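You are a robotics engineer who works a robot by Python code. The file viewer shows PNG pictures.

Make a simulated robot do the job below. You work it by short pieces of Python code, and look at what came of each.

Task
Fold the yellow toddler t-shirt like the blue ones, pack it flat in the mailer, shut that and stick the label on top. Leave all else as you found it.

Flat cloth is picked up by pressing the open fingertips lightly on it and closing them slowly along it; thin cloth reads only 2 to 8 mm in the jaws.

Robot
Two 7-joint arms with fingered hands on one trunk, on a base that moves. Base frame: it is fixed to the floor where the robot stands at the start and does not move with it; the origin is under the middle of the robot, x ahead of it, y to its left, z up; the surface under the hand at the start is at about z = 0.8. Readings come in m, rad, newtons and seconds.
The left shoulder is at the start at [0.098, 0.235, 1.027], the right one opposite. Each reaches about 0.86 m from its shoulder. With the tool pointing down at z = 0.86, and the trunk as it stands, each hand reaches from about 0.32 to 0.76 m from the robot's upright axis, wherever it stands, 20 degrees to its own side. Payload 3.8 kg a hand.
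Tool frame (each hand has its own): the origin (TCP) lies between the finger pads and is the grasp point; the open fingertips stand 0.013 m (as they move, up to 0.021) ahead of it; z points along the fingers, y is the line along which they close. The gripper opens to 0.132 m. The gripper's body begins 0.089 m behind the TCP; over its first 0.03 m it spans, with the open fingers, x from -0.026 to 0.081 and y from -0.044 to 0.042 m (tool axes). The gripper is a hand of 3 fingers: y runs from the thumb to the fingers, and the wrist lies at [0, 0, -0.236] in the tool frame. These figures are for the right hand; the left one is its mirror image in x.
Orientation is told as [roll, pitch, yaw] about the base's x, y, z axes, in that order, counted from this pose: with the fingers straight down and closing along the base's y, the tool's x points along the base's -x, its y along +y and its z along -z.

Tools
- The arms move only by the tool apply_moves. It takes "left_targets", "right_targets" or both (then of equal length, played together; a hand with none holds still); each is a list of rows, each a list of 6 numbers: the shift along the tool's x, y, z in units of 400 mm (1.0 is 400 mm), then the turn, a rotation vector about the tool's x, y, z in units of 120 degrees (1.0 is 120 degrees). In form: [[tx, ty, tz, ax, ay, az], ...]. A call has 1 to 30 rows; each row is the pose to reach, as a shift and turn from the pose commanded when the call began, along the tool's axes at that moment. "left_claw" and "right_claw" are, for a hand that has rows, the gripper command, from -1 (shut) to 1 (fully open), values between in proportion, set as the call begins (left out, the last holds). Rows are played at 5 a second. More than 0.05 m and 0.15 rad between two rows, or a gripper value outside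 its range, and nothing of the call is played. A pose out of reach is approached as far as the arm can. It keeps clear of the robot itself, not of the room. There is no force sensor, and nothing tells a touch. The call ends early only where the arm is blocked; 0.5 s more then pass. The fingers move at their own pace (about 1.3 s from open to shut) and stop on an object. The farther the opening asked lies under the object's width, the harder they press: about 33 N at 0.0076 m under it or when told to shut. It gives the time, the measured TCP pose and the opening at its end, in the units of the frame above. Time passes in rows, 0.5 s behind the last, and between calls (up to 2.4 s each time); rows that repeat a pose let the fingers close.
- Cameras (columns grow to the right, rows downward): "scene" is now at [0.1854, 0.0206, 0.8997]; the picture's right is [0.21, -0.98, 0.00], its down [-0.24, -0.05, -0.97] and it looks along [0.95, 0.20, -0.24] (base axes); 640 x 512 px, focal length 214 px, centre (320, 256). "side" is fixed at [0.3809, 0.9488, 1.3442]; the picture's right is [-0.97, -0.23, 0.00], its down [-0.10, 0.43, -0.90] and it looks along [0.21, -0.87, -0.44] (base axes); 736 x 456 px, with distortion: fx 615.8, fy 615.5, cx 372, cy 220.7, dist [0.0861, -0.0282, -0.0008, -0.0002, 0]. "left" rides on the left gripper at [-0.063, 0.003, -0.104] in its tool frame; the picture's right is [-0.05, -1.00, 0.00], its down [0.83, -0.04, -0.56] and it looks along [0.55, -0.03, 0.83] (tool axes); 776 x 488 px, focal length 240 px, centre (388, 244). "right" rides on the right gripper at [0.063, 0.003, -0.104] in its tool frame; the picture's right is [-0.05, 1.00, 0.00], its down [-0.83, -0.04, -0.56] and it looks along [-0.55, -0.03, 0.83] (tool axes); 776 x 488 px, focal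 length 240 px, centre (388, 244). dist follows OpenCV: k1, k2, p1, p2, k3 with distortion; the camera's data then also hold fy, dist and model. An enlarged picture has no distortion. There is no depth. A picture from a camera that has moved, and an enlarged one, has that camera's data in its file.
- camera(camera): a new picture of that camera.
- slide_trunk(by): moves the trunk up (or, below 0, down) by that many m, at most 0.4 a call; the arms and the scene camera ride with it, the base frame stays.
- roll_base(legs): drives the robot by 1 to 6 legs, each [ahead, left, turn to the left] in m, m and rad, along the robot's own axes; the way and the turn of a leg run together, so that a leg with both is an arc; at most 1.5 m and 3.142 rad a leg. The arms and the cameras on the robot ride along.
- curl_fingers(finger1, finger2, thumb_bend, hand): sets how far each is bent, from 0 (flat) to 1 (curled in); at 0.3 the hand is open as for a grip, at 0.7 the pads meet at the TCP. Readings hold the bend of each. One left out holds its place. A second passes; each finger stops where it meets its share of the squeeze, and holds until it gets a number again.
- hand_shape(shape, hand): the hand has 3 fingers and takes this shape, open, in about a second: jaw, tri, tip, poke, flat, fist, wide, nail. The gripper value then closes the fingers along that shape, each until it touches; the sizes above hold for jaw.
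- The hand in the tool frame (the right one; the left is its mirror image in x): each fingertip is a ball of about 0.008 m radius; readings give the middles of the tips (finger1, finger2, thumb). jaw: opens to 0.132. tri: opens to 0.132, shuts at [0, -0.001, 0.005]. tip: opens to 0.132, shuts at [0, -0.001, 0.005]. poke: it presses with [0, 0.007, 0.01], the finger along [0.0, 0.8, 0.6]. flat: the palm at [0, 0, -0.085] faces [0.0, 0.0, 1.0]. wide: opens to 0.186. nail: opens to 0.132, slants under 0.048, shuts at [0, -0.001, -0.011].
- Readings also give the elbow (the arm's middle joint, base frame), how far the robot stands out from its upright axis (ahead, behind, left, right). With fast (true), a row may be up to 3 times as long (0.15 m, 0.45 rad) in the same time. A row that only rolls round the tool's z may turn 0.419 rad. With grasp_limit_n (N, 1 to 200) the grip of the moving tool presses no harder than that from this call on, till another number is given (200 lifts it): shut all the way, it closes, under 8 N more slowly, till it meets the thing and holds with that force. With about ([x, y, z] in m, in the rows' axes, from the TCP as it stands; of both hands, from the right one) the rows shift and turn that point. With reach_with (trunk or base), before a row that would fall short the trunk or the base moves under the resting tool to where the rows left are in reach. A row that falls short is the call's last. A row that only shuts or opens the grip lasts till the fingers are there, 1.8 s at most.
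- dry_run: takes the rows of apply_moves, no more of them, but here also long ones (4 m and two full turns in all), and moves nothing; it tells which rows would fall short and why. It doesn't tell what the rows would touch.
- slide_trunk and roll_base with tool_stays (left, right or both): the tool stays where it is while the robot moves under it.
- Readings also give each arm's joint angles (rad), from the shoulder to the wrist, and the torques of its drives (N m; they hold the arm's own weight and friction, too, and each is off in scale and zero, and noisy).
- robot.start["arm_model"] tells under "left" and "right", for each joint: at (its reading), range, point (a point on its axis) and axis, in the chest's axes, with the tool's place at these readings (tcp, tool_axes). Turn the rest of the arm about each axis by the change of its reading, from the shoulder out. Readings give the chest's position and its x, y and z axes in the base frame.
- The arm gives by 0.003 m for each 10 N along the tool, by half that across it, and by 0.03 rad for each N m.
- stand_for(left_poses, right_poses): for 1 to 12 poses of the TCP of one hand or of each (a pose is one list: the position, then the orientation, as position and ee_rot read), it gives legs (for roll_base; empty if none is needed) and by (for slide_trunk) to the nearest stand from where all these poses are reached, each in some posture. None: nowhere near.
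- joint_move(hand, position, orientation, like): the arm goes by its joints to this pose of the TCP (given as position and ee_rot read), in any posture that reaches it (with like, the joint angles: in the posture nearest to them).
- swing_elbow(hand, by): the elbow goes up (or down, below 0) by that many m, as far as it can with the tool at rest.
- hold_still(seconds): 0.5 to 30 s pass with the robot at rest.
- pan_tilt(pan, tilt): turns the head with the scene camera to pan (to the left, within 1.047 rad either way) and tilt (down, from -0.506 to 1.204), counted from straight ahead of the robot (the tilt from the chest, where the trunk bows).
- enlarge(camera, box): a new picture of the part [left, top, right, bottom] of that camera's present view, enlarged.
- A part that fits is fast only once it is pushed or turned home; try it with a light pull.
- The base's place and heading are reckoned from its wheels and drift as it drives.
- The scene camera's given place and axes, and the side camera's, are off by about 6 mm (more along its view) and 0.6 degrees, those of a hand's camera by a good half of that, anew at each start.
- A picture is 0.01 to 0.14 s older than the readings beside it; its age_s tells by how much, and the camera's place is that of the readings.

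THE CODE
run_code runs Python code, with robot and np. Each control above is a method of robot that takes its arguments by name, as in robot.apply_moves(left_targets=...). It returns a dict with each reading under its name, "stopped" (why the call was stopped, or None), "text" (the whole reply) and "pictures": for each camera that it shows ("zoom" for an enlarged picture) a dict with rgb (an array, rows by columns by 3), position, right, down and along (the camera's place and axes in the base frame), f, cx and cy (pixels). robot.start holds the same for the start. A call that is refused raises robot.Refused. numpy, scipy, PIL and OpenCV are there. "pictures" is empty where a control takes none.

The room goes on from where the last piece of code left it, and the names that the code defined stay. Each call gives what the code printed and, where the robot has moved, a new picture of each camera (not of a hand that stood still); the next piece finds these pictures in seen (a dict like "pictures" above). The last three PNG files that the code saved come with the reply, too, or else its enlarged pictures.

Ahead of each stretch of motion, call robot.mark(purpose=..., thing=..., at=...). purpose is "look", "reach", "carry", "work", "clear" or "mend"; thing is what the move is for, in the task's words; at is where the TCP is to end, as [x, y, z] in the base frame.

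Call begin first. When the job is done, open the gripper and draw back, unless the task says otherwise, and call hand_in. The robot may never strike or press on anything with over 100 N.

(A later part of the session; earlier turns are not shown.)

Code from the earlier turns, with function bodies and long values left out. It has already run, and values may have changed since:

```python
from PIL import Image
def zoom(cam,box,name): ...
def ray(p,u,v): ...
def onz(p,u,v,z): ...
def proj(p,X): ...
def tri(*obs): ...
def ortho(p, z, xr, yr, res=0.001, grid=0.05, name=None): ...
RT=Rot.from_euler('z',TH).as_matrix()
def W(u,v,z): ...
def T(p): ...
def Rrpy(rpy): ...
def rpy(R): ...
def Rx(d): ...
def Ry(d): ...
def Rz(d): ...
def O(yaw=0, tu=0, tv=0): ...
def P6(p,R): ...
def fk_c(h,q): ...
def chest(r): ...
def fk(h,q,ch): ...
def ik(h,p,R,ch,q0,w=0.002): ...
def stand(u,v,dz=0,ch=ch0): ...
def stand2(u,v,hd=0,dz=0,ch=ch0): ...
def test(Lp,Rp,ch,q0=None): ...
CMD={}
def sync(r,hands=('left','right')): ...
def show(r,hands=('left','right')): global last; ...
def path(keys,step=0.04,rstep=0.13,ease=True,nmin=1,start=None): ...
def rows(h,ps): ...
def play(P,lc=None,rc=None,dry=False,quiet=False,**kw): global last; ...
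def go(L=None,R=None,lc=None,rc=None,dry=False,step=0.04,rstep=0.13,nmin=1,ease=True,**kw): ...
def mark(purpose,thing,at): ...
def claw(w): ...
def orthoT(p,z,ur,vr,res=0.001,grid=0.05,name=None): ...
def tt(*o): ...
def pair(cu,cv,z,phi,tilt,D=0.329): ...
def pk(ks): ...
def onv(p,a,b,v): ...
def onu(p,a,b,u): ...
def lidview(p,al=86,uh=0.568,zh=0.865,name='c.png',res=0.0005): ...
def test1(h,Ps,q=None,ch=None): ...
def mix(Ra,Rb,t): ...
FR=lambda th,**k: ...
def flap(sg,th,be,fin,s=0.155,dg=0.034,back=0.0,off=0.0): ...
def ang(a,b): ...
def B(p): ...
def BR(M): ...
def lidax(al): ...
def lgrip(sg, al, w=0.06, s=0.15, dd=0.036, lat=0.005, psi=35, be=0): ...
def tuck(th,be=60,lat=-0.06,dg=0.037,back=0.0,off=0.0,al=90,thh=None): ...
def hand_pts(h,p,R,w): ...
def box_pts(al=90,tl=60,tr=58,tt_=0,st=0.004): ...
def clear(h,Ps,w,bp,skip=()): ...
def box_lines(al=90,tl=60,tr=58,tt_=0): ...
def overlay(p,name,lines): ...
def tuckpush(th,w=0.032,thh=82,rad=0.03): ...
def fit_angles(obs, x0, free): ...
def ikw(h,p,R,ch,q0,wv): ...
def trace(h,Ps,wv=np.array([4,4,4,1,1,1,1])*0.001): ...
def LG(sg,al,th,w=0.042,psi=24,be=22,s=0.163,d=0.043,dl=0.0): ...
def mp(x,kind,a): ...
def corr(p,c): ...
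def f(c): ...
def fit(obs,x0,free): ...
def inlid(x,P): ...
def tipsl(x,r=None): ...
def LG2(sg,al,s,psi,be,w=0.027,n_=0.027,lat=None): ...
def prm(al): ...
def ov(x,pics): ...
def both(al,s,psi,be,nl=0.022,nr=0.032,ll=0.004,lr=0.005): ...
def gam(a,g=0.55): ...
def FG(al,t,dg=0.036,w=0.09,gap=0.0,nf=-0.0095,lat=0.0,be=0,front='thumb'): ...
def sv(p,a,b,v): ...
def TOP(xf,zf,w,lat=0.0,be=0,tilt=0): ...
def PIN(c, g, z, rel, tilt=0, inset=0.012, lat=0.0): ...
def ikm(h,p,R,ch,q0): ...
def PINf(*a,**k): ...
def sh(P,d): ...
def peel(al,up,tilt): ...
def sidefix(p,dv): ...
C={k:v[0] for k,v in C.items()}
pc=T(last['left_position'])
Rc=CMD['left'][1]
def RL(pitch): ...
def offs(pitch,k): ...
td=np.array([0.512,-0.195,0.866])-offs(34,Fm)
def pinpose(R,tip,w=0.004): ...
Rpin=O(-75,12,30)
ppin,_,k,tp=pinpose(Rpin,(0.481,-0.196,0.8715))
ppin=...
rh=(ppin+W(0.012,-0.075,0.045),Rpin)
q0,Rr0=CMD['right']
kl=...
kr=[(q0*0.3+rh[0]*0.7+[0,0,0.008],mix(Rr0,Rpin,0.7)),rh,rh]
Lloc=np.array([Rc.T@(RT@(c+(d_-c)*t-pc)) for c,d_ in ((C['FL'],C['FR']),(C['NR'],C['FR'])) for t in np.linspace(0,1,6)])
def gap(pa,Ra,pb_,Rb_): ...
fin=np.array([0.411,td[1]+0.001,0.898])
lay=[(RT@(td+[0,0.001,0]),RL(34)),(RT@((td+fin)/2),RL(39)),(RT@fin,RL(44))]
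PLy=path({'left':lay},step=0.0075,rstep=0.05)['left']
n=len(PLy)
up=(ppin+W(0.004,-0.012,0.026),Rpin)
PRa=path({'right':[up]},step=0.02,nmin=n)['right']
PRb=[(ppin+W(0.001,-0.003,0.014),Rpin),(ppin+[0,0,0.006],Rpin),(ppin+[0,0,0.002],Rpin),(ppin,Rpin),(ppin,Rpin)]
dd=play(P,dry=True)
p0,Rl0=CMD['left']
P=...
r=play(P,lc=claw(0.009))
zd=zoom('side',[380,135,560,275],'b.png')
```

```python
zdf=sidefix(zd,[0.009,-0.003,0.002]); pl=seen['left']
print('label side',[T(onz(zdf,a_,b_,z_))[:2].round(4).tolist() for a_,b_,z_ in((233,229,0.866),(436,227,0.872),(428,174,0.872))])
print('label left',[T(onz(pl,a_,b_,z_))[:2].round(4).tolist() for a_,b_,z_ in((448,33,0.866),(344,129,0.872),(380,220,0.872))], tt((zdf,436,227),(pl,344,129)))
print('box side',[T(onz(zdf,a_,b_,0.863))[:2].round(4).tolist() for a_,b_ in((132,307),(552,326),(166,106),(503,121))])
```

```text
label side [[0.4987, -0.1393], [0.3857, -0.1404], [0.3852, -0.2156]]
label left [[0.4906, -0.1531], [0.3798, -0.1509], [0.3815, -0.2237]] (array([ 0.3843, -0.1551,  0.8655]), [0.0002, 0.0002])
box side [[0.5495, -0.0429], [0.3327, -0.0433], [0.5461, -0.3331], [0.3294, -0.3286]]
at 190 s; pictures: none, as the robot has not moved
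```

```python
p0,Rl0=CMD['left']; q0,Rr0=CMD['right']
Rp=O(-90,0,2); pm=W(0.439,-0.189,0.8770)
kl=[(W(0.335,-0.14,0.94),Rl0),(W(0.34,-0.03,0.985),Rl0),(W(0.345,0.04,1.0),Rl0)]
kr=[(q0+W(-0.002,0,0.018),mix(Rr0,Rp,0.1)),(W(0.458,-0.191,0.903),mix(Rr0,Rp,0.7)),(pm+[0,0,0.012],Rp)]
P=path({'left':kl,'right':kr},step=0.03,rstep=0.1)
P['right']+=[(pm+[0,0,0.005],Rp),(pm+[0,0,0.001],Rp),(pm,Rp),(pm,Rp)]; P['left']+=[P['left'][-1]]*4
out=[]
for (pa,Ra),(pb_,Rb_) in zip(P['left'],P['right']):
    X,r_,n_=hand_pts('left',pa,Ra,0.05); Y,r2,n2=hand_pts('right',pb_,Rb_,0.004); out.append('%.3f/%.4f'%((np.linalg.norm(X[:,None]-Y[None],axis=2)-r_[:,None]-r2[None]).min(),(Y[:,2]-r2).min()))
print(out)
dd=play(P,dry=True)
assert 'every row is in reach' in dd['text']
mark('work','label',pm)
r=play(P)
zd=zoom('side',[380,135,560,275],'a.png')
if not r['stopped']:
    r=play({'right':[(pm,Rp)]*5},rc=claw(0.08))
    zd=zoom('side',[380,135,560,275],'b.png')
```

```text
['0.059/0.8694', '0.070/0.8780', '0.075/0.8824', '0.078/0.8851', '0.082/0.8872', '0.089/0.8885', '0.099/0.8889', '0.111/0.8857', '0.127/0.8790', '0.135/0.8756', '0.136/0.8686', '0.136/0.8646', '0.136/0.8636', '0.136/0.8636']
14 rows: every row is in reach
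left fingertips at the last pose, as now bent (base frame): [[0.337, 0.097, 0.987], [0.328, 0.075, 0.988], [0.347, 0.082, 1.009]]
right fingertips at the last pose, as now bent (base frame): [[0.469, -0.114, 0.872], [0.473, -0.137, 0.871], [0.449, -0.129, 0.873]]
t 193.4 stopped None base [-0.1813, -0.2237, 0.131] chest [-0.1289, -0.2199, 1.0203]
left uvz [0.3442 0.0391 1.0009] err [-0.0008 -0.0009  0.0009] rerr [ 0.002 -0.005  0.003] w 0.0105 bend [0.67, 0.67, 0.67]
   tips tool [[-0.0126, 0.0119, 0.0047], [0.0121, 0.013, 0.0045], [-0.0001, -0.0138, 0.0045]] 
   tips uvz [[0.3465, 0.0513, 0.988], [0.3345, 0.0297, 0.9885], [0.3551, 0.034, 1.0091]] 
   q [2.419, 1.895, -1.592, 2.231, -1.593, 0.771, 0.553] tau [7.77, -3.2, 5.96, -1.87, -0.2, -0.63, 0.01] elbow [-0.04  0.33  1.12]
right uvz [ 0.4425 -0.1886  0.8783] err [0.0035 0.0004 0.0013] rerr [-0.002 -0.005  0.003] w 0.004 bend [0.69, 0.69, 0.69]
   tips tool [[0.012, 0.0087, 0.0047], [-0.0121, 0.0102, 0.0049], [0.0004, -0.0105, 0.0047]] 
   tips uvz [[0.4512, -0.1764, 0.874], [0.4528, -0.2005, 0.8731], [0.432, -0.1881, 0.8736]] 
   q [2.262, 0.386, -1.3, 0.634, 1.656, -1.674, 0.738] tau [16.09, 5.27, 2.33, 1.19, -0.13, -0.03, -0.07] elbow [ 0.2  -0.38  1.07]
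t 195.5 stopped None base [-0.1813, -0.2237, 0.131] chest [-0.1289, -0.22, 1.0203]
right uvz [ 0.4414 -0.1884  0.8779] err [0.0024 0.0006 0.0009] rerr [-0.003 -0.015  0.002] w 0.0822 bend [0.45, 0.45, 0.45]
   tips tool [[0.0127, 0.0479, 0.0067], [-0.0118, 0.0489, 0.006], [0.0, -0.0489, 0.0045]] 
   tips uvz [[0.4894, -0.1754, 0.8723], [0.4904, -0.1999, 0.8723], [0.3926, -0.1884, 0.8727]] 
   q [2.26, 0.391, -1.3, 0.646, 1.653, -1.667, 0.745] tau [15.22, 4.78, 2.49, 1.98, 0.33, -0.4, -0.04] elbow [ 0.21 -0.37  1.07]
at 196 s; pictures: scene, right, left, side, a.png, b.png
```

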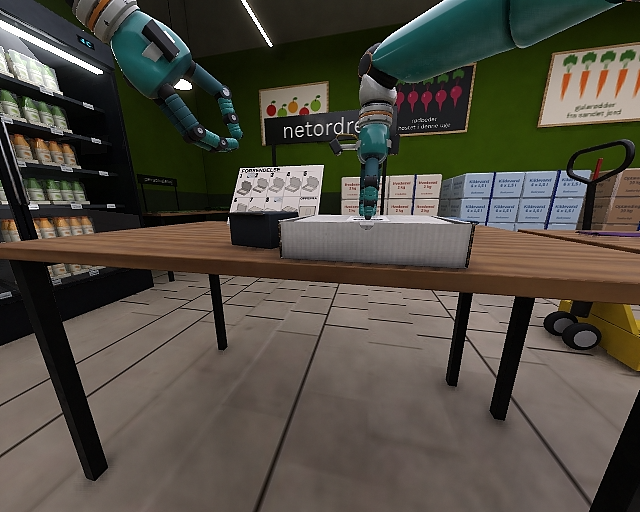

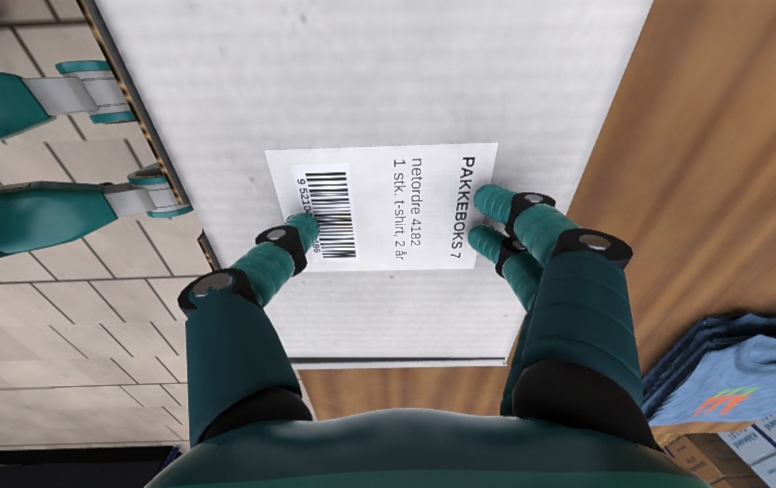

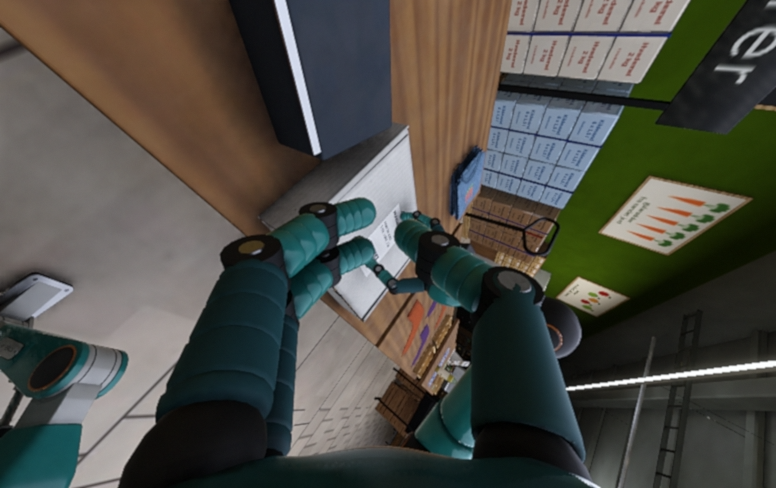

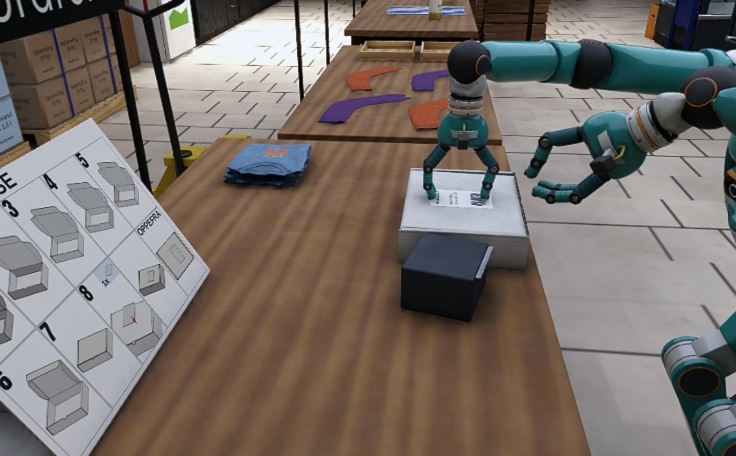

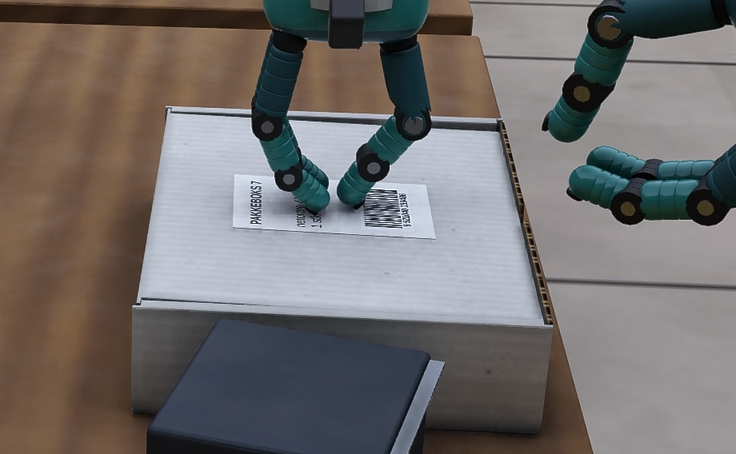

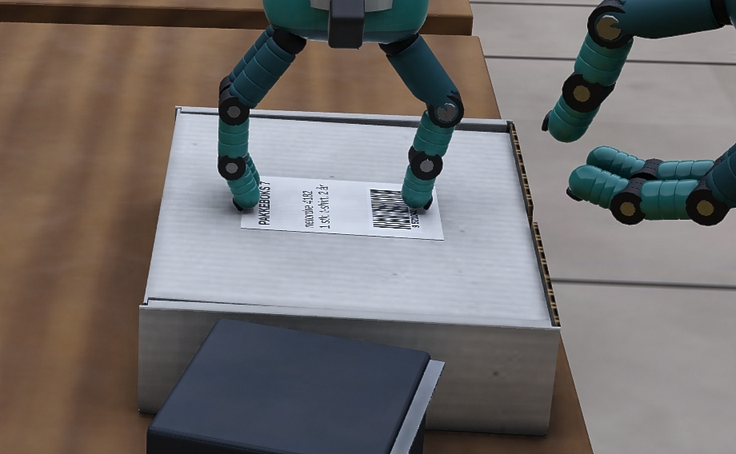

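```python
q0,Rr0=CMD['right']; p0,Rl0=CMD['left']
Rq=O(-90,1.2,2); pq=q0+[0,0,-0.0025]
mark('work','label',pq)
r=play({'right':[(pq,Rq),(pq,Rq),(pq,Rq)]})
Rend=O(-75,10,20); pend=W(0.33,-0.37,1.01)
P=path({'right':[(pq+[0,0,0.03],Rq),(W(0.41,-0.24,0.96),mix(Rq,Rend,0.4)),(pend,Rend)]},step=0.032,rstep=0.1)
first=[(pq+[0,0,0.006],Rq)]
dd=play({'right':first+P['right']},dry=True)
assert 'every row is in reach' in dd['text']
mark('clear','mailer',pend)
r=play({'right':first+P['right'][:2]},quiet=True)
PR=P['right'][2:]; PL=path({'left':[(W(0.335,0.10,1.03),Rl0)]},nmin=len(PR))['left']
r=play({'right':PR,'left':PL},lc=1,rc=1)
zd=zoom('side',[385,155,555,285],'a.png'); zs=zoom('scene',[265,190,490,280],'b.png')
```

```text
t 196.4 stopped None base [-0.1813, -0.2237, 0.131] chest [-0.129, -0.22, 1.0203]
right uvz [ 0.4418 -0.188   0.8779] err [0.0028 0.001  0.0034] rerr [-0.002 -0.008  0.004] w 0.0801 bend [0.46, 0.46, 0.46]
   tips tool [[0.0127, 0.0479, 0.0067], [-0.0122, 0.0467, 0.0053], [0.0, -0.0489, 0.0045]] 
   tips uvz [[0.4898, -0.1749, 0.873], [0.4887, -0.1998, 0.8736], [0.393, -0.188, 0.872]] 
   q [2.253, 0.415, -1.3, 0.705, 1.646, -1.653, 0.778] tau [13.95, 3.74, 2.7, 1.51, 0.36, -0.33, -0.11] elbow [ 0.2  -0.38  1.07]
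11 rows: every row is in reach
right fingertips at the last pose, as now bent (base frame): [[0.416, -0.291, 1.02], [0.426, -0.313, 1.014], [0.335, -0.338, 0.994]]
t 199.5 stopped None base [-0.1813, -0.2237, 0.131] chest [-0.1278, -0.2214, 1.0191]
right uvz [ 0.3306 -0.3701  1.0078] err [ 0.0006 -0.0001 -0.0022] rerr [ 0.002  0.    -0.002] w 0.1317 bend [0.3, 0.3, 0.3]
   tips tool [[0.0121, 0.0739, 0.005], [-0.012, 0.0742, 0.0049], [-0.0001, -0.0752, 0.0044]] 
   tips uvz [[0.3969, -0.3396, 1.0254], [0.4046, -0.3614, 1.0188], [0.261, -0.3868, 0.9845]] 
   q [2.135, 1.335, -1.005, 1.71, 1.934, -1.571, 0.67] tau [11.96, 3.44, 5.54, -0.16, -0.15, 0.42, -0.15] elbow [ 0.11 -0.65  1.11]
left uvz [0.3329 0.0981 1.0295] err [-0.0021 -0.0019 -0.0005] rerr [ 0.001 -0.005  0.001] w 0.1319 bend [0.3, 0.3, 0.27]
   tips tool [[-0.0124, 0.0742, 0.005], [0.012, 0.0739, 0.0054], [-0.0003, -0.0752, 0.0055]] 
   tips uvz [[0.3004, 0.1252, 0.9671], [0.2897, 0.1033, 0.9683], [0.379, 0.078, 1.0857]] 
   q [2.447, 2.03, -1.552, 2.135, -1.344, 0.853, 0.244] tau [6.27, -3.88, 6.07, -2.25, -0.15, -0.65, 0.02] elbow [-0.08  0.34  1.11]
at 200 s; pictures: scene, right, left, side, a.png, b.png
```

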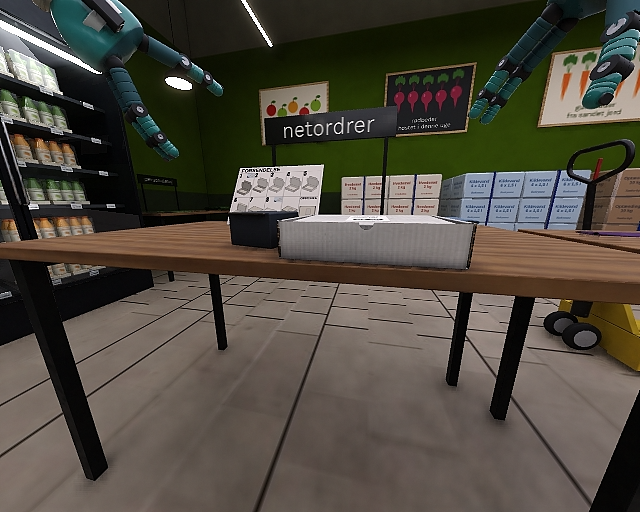

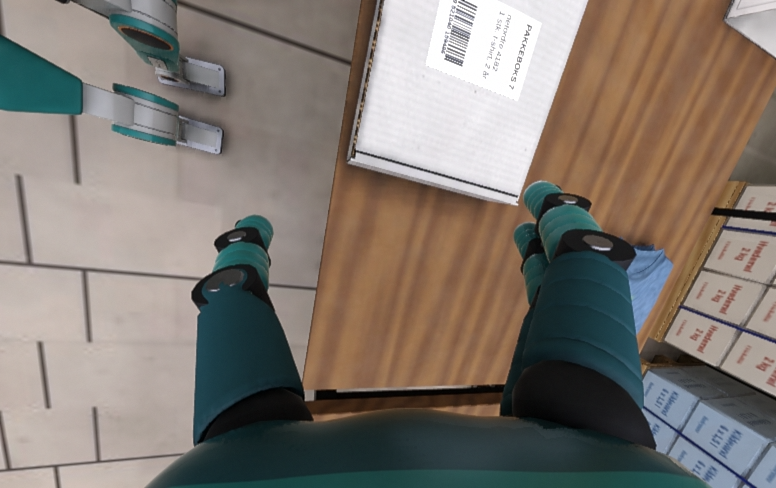

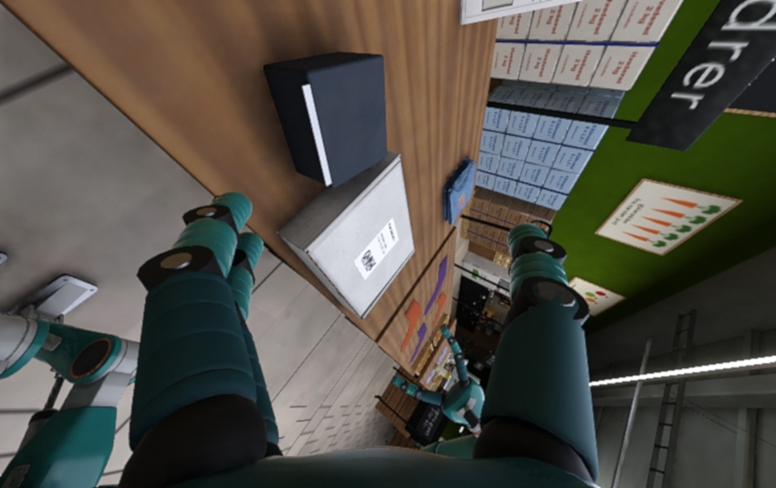

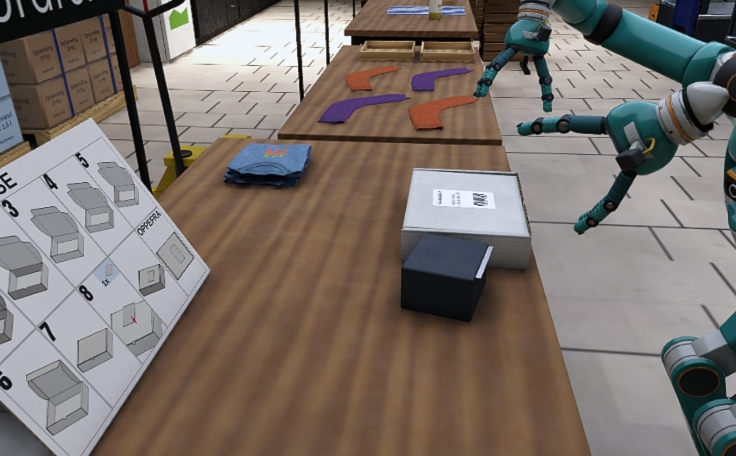

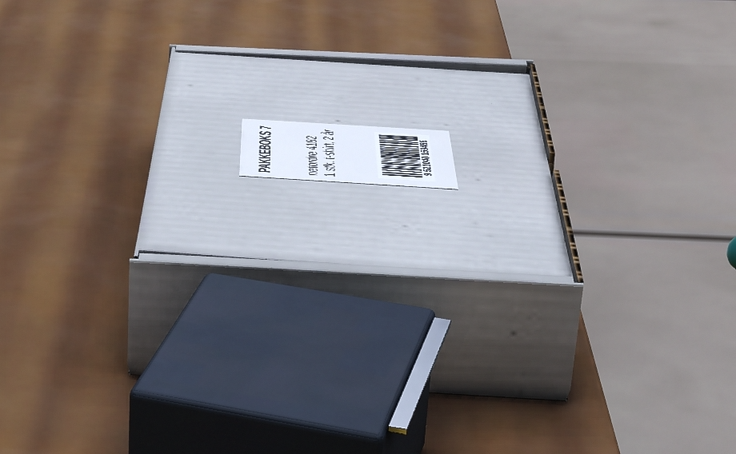

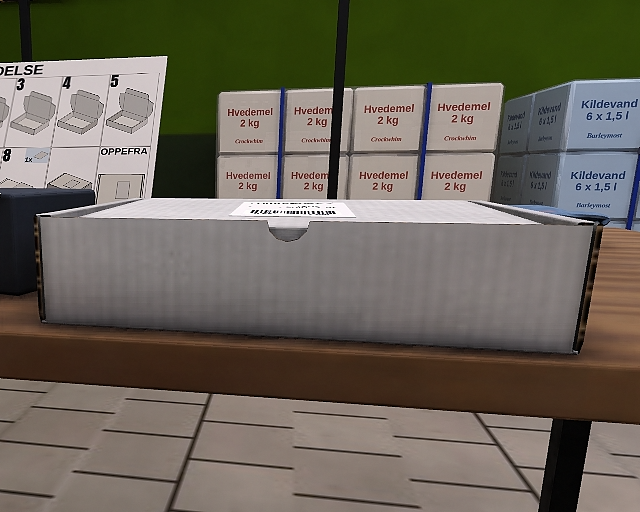

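```python
s0=robot.start['pictures']['side']; s1=seen['side']
A0=Image.fromarray(s0['rgb'][130:330,200:560]).resize((1080,600),Image.LANCZOS); A1=Image.fromarray(s1['rgb'][130:330,200:560]).resize((1080,600),Image.LANCZOS)
Image.fromarray(np.vstack([np.array(A0),np.array(A1)])).save('a.png')
z2=zoom('side',[425,180,505,218],'b.png'); z3=zoom('scene',[335,205,405,235],'c.png')
Cn=np.array([T(onz(zd,a_,b_,0.863))[:2] for a_,b_ in((129,261),(583,286),(170,45),(537,62))]); print('mailer now',Cn.round(3).tolist(),Cn.mean(0).round(3))
Lb=np.array([T(onz(zd,a_,b_,0.862))[:2] for a_,b_ in((239,176),(458,189),(242,119),(449,131))]); print('label',Lb.round(3).tolist(),Lb.mean(0).round(3))
print('front corners at start',[T(onz(s0,a_,b_,0.863))[:2].round(3).tolist() for a_,b_ in((510,232),(496,168))])
```

```text
mailer now [[0.551, -0.05], [0.333, -0.046], [0.543, -0.341], [0.324, -0.336]] [ 0.438 -0.193]
label [[0.499, -0.157], [0.384, -0.152], [0.498, -0.234], [0.383, -0.229]] [ 0.441 -0.193]
front corners at start [[0.367, -0.061], [0.368, -0.358]]
at 200 s; pictures: a.png, b.png, c.png
```

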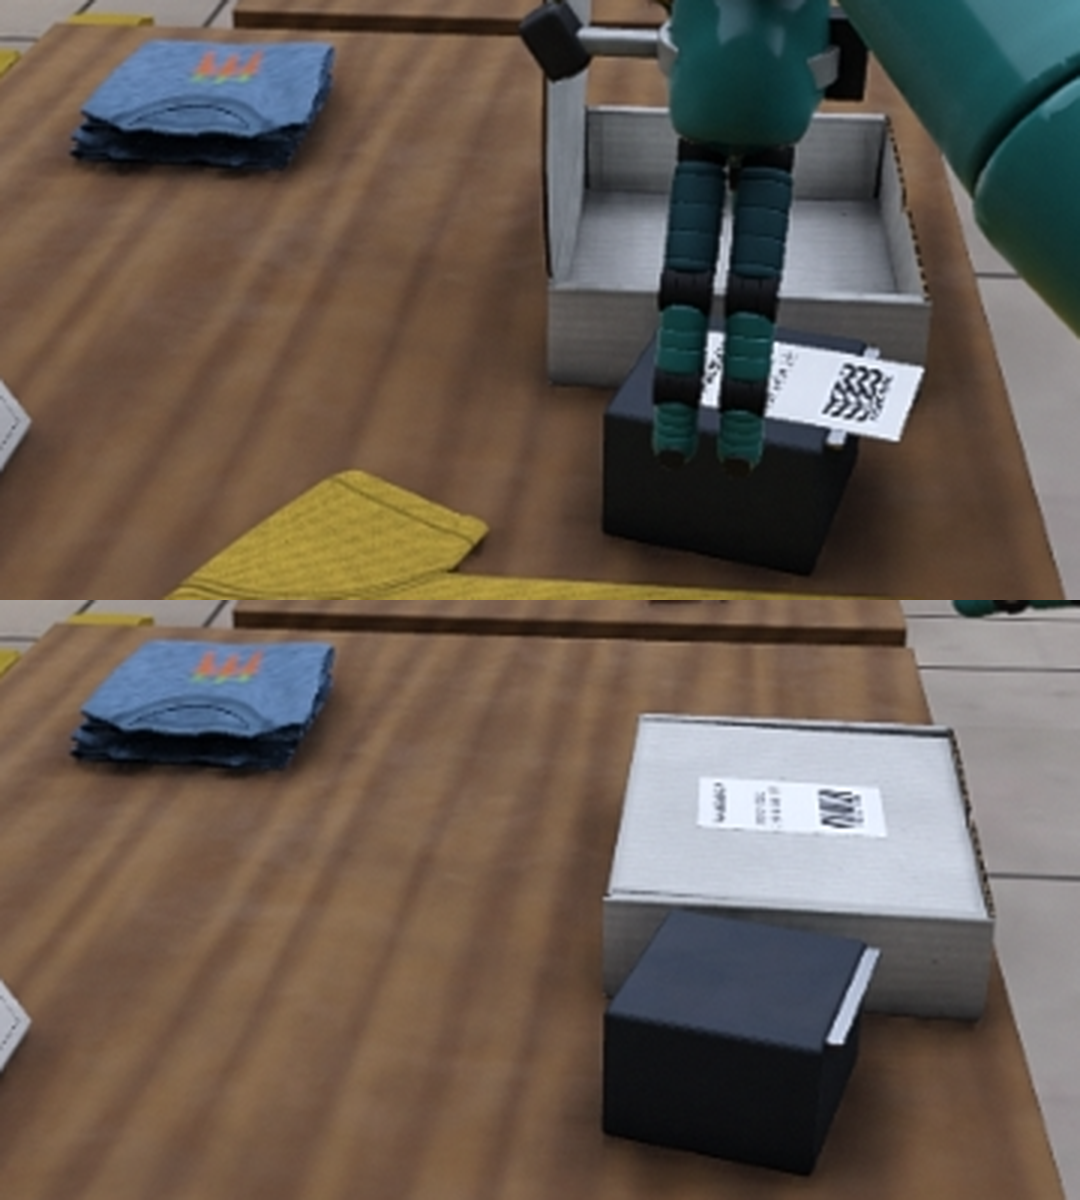

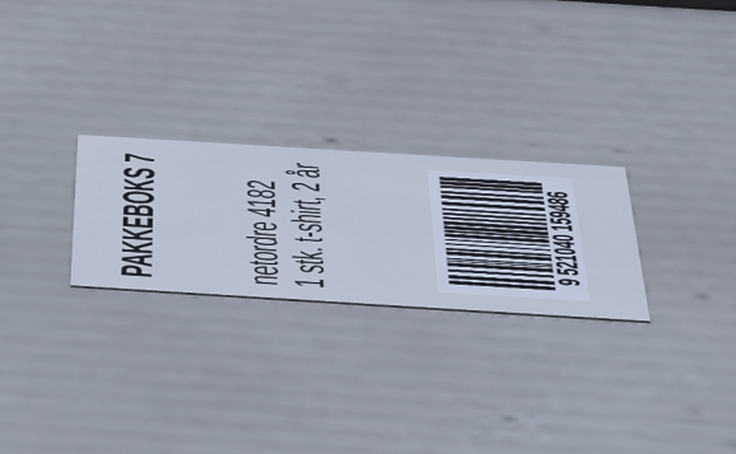

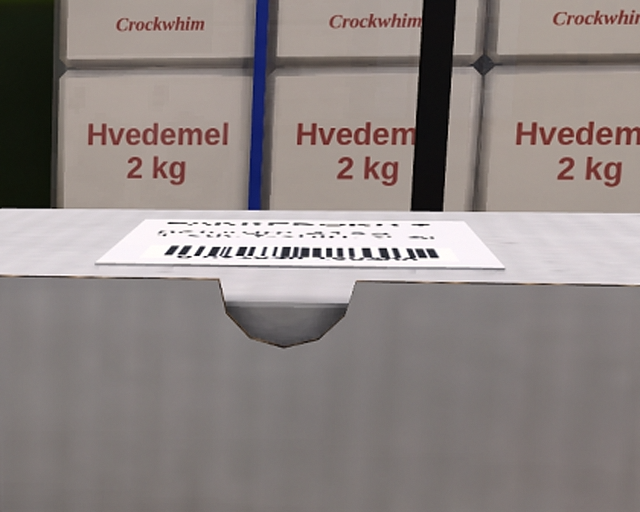

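```python
f=lambda p,L:np.array([T(onz(p,200+a_/3,130+b_/3,0.863))[:2] for a_,b_ in L])
c0=f(s0,((549,287),(931,303),(887,116),(586,108))); c1=f(s1,((604,298),(994,317),(953,130),(641,115)))
print(c0.round(4).tolist(),c1.round(4).tolist()); print((c1-c0).round(4).tolist(),'centre',(c1-c0).mean(0).round(4),np.linalg.norm((c1-c0).mean(0)).round(4))
print('table edge',[T(onz(s1,200+a_/3,130+b_/3,0.8))[:2].round(3).tolist() for a_,b_ in((913,50),(1066,598))])
```

```text
[[0.5832, -0.0626], [0.3664, -0.0643], [0.3688, -0.3536], [0.581, -0.3488]] [[0.5508, -0.0519], [0.3335, -0.0506], [0.3258, -0.3311], [0.5413, -0.3391]]
[[-0.0324, 0.0107], [-0.0329, 0.0138], [-0.0431, 0.0225], [-0.0397, 0.0098]] centre [-0.037   0.0142] 0.0397
table edge [[0.317, -0.677], [0.315, 0.122]]
at 200 s; pictures: none, as the robot has not moved
```

Request:
hand_in()

```text
Handed in.
```

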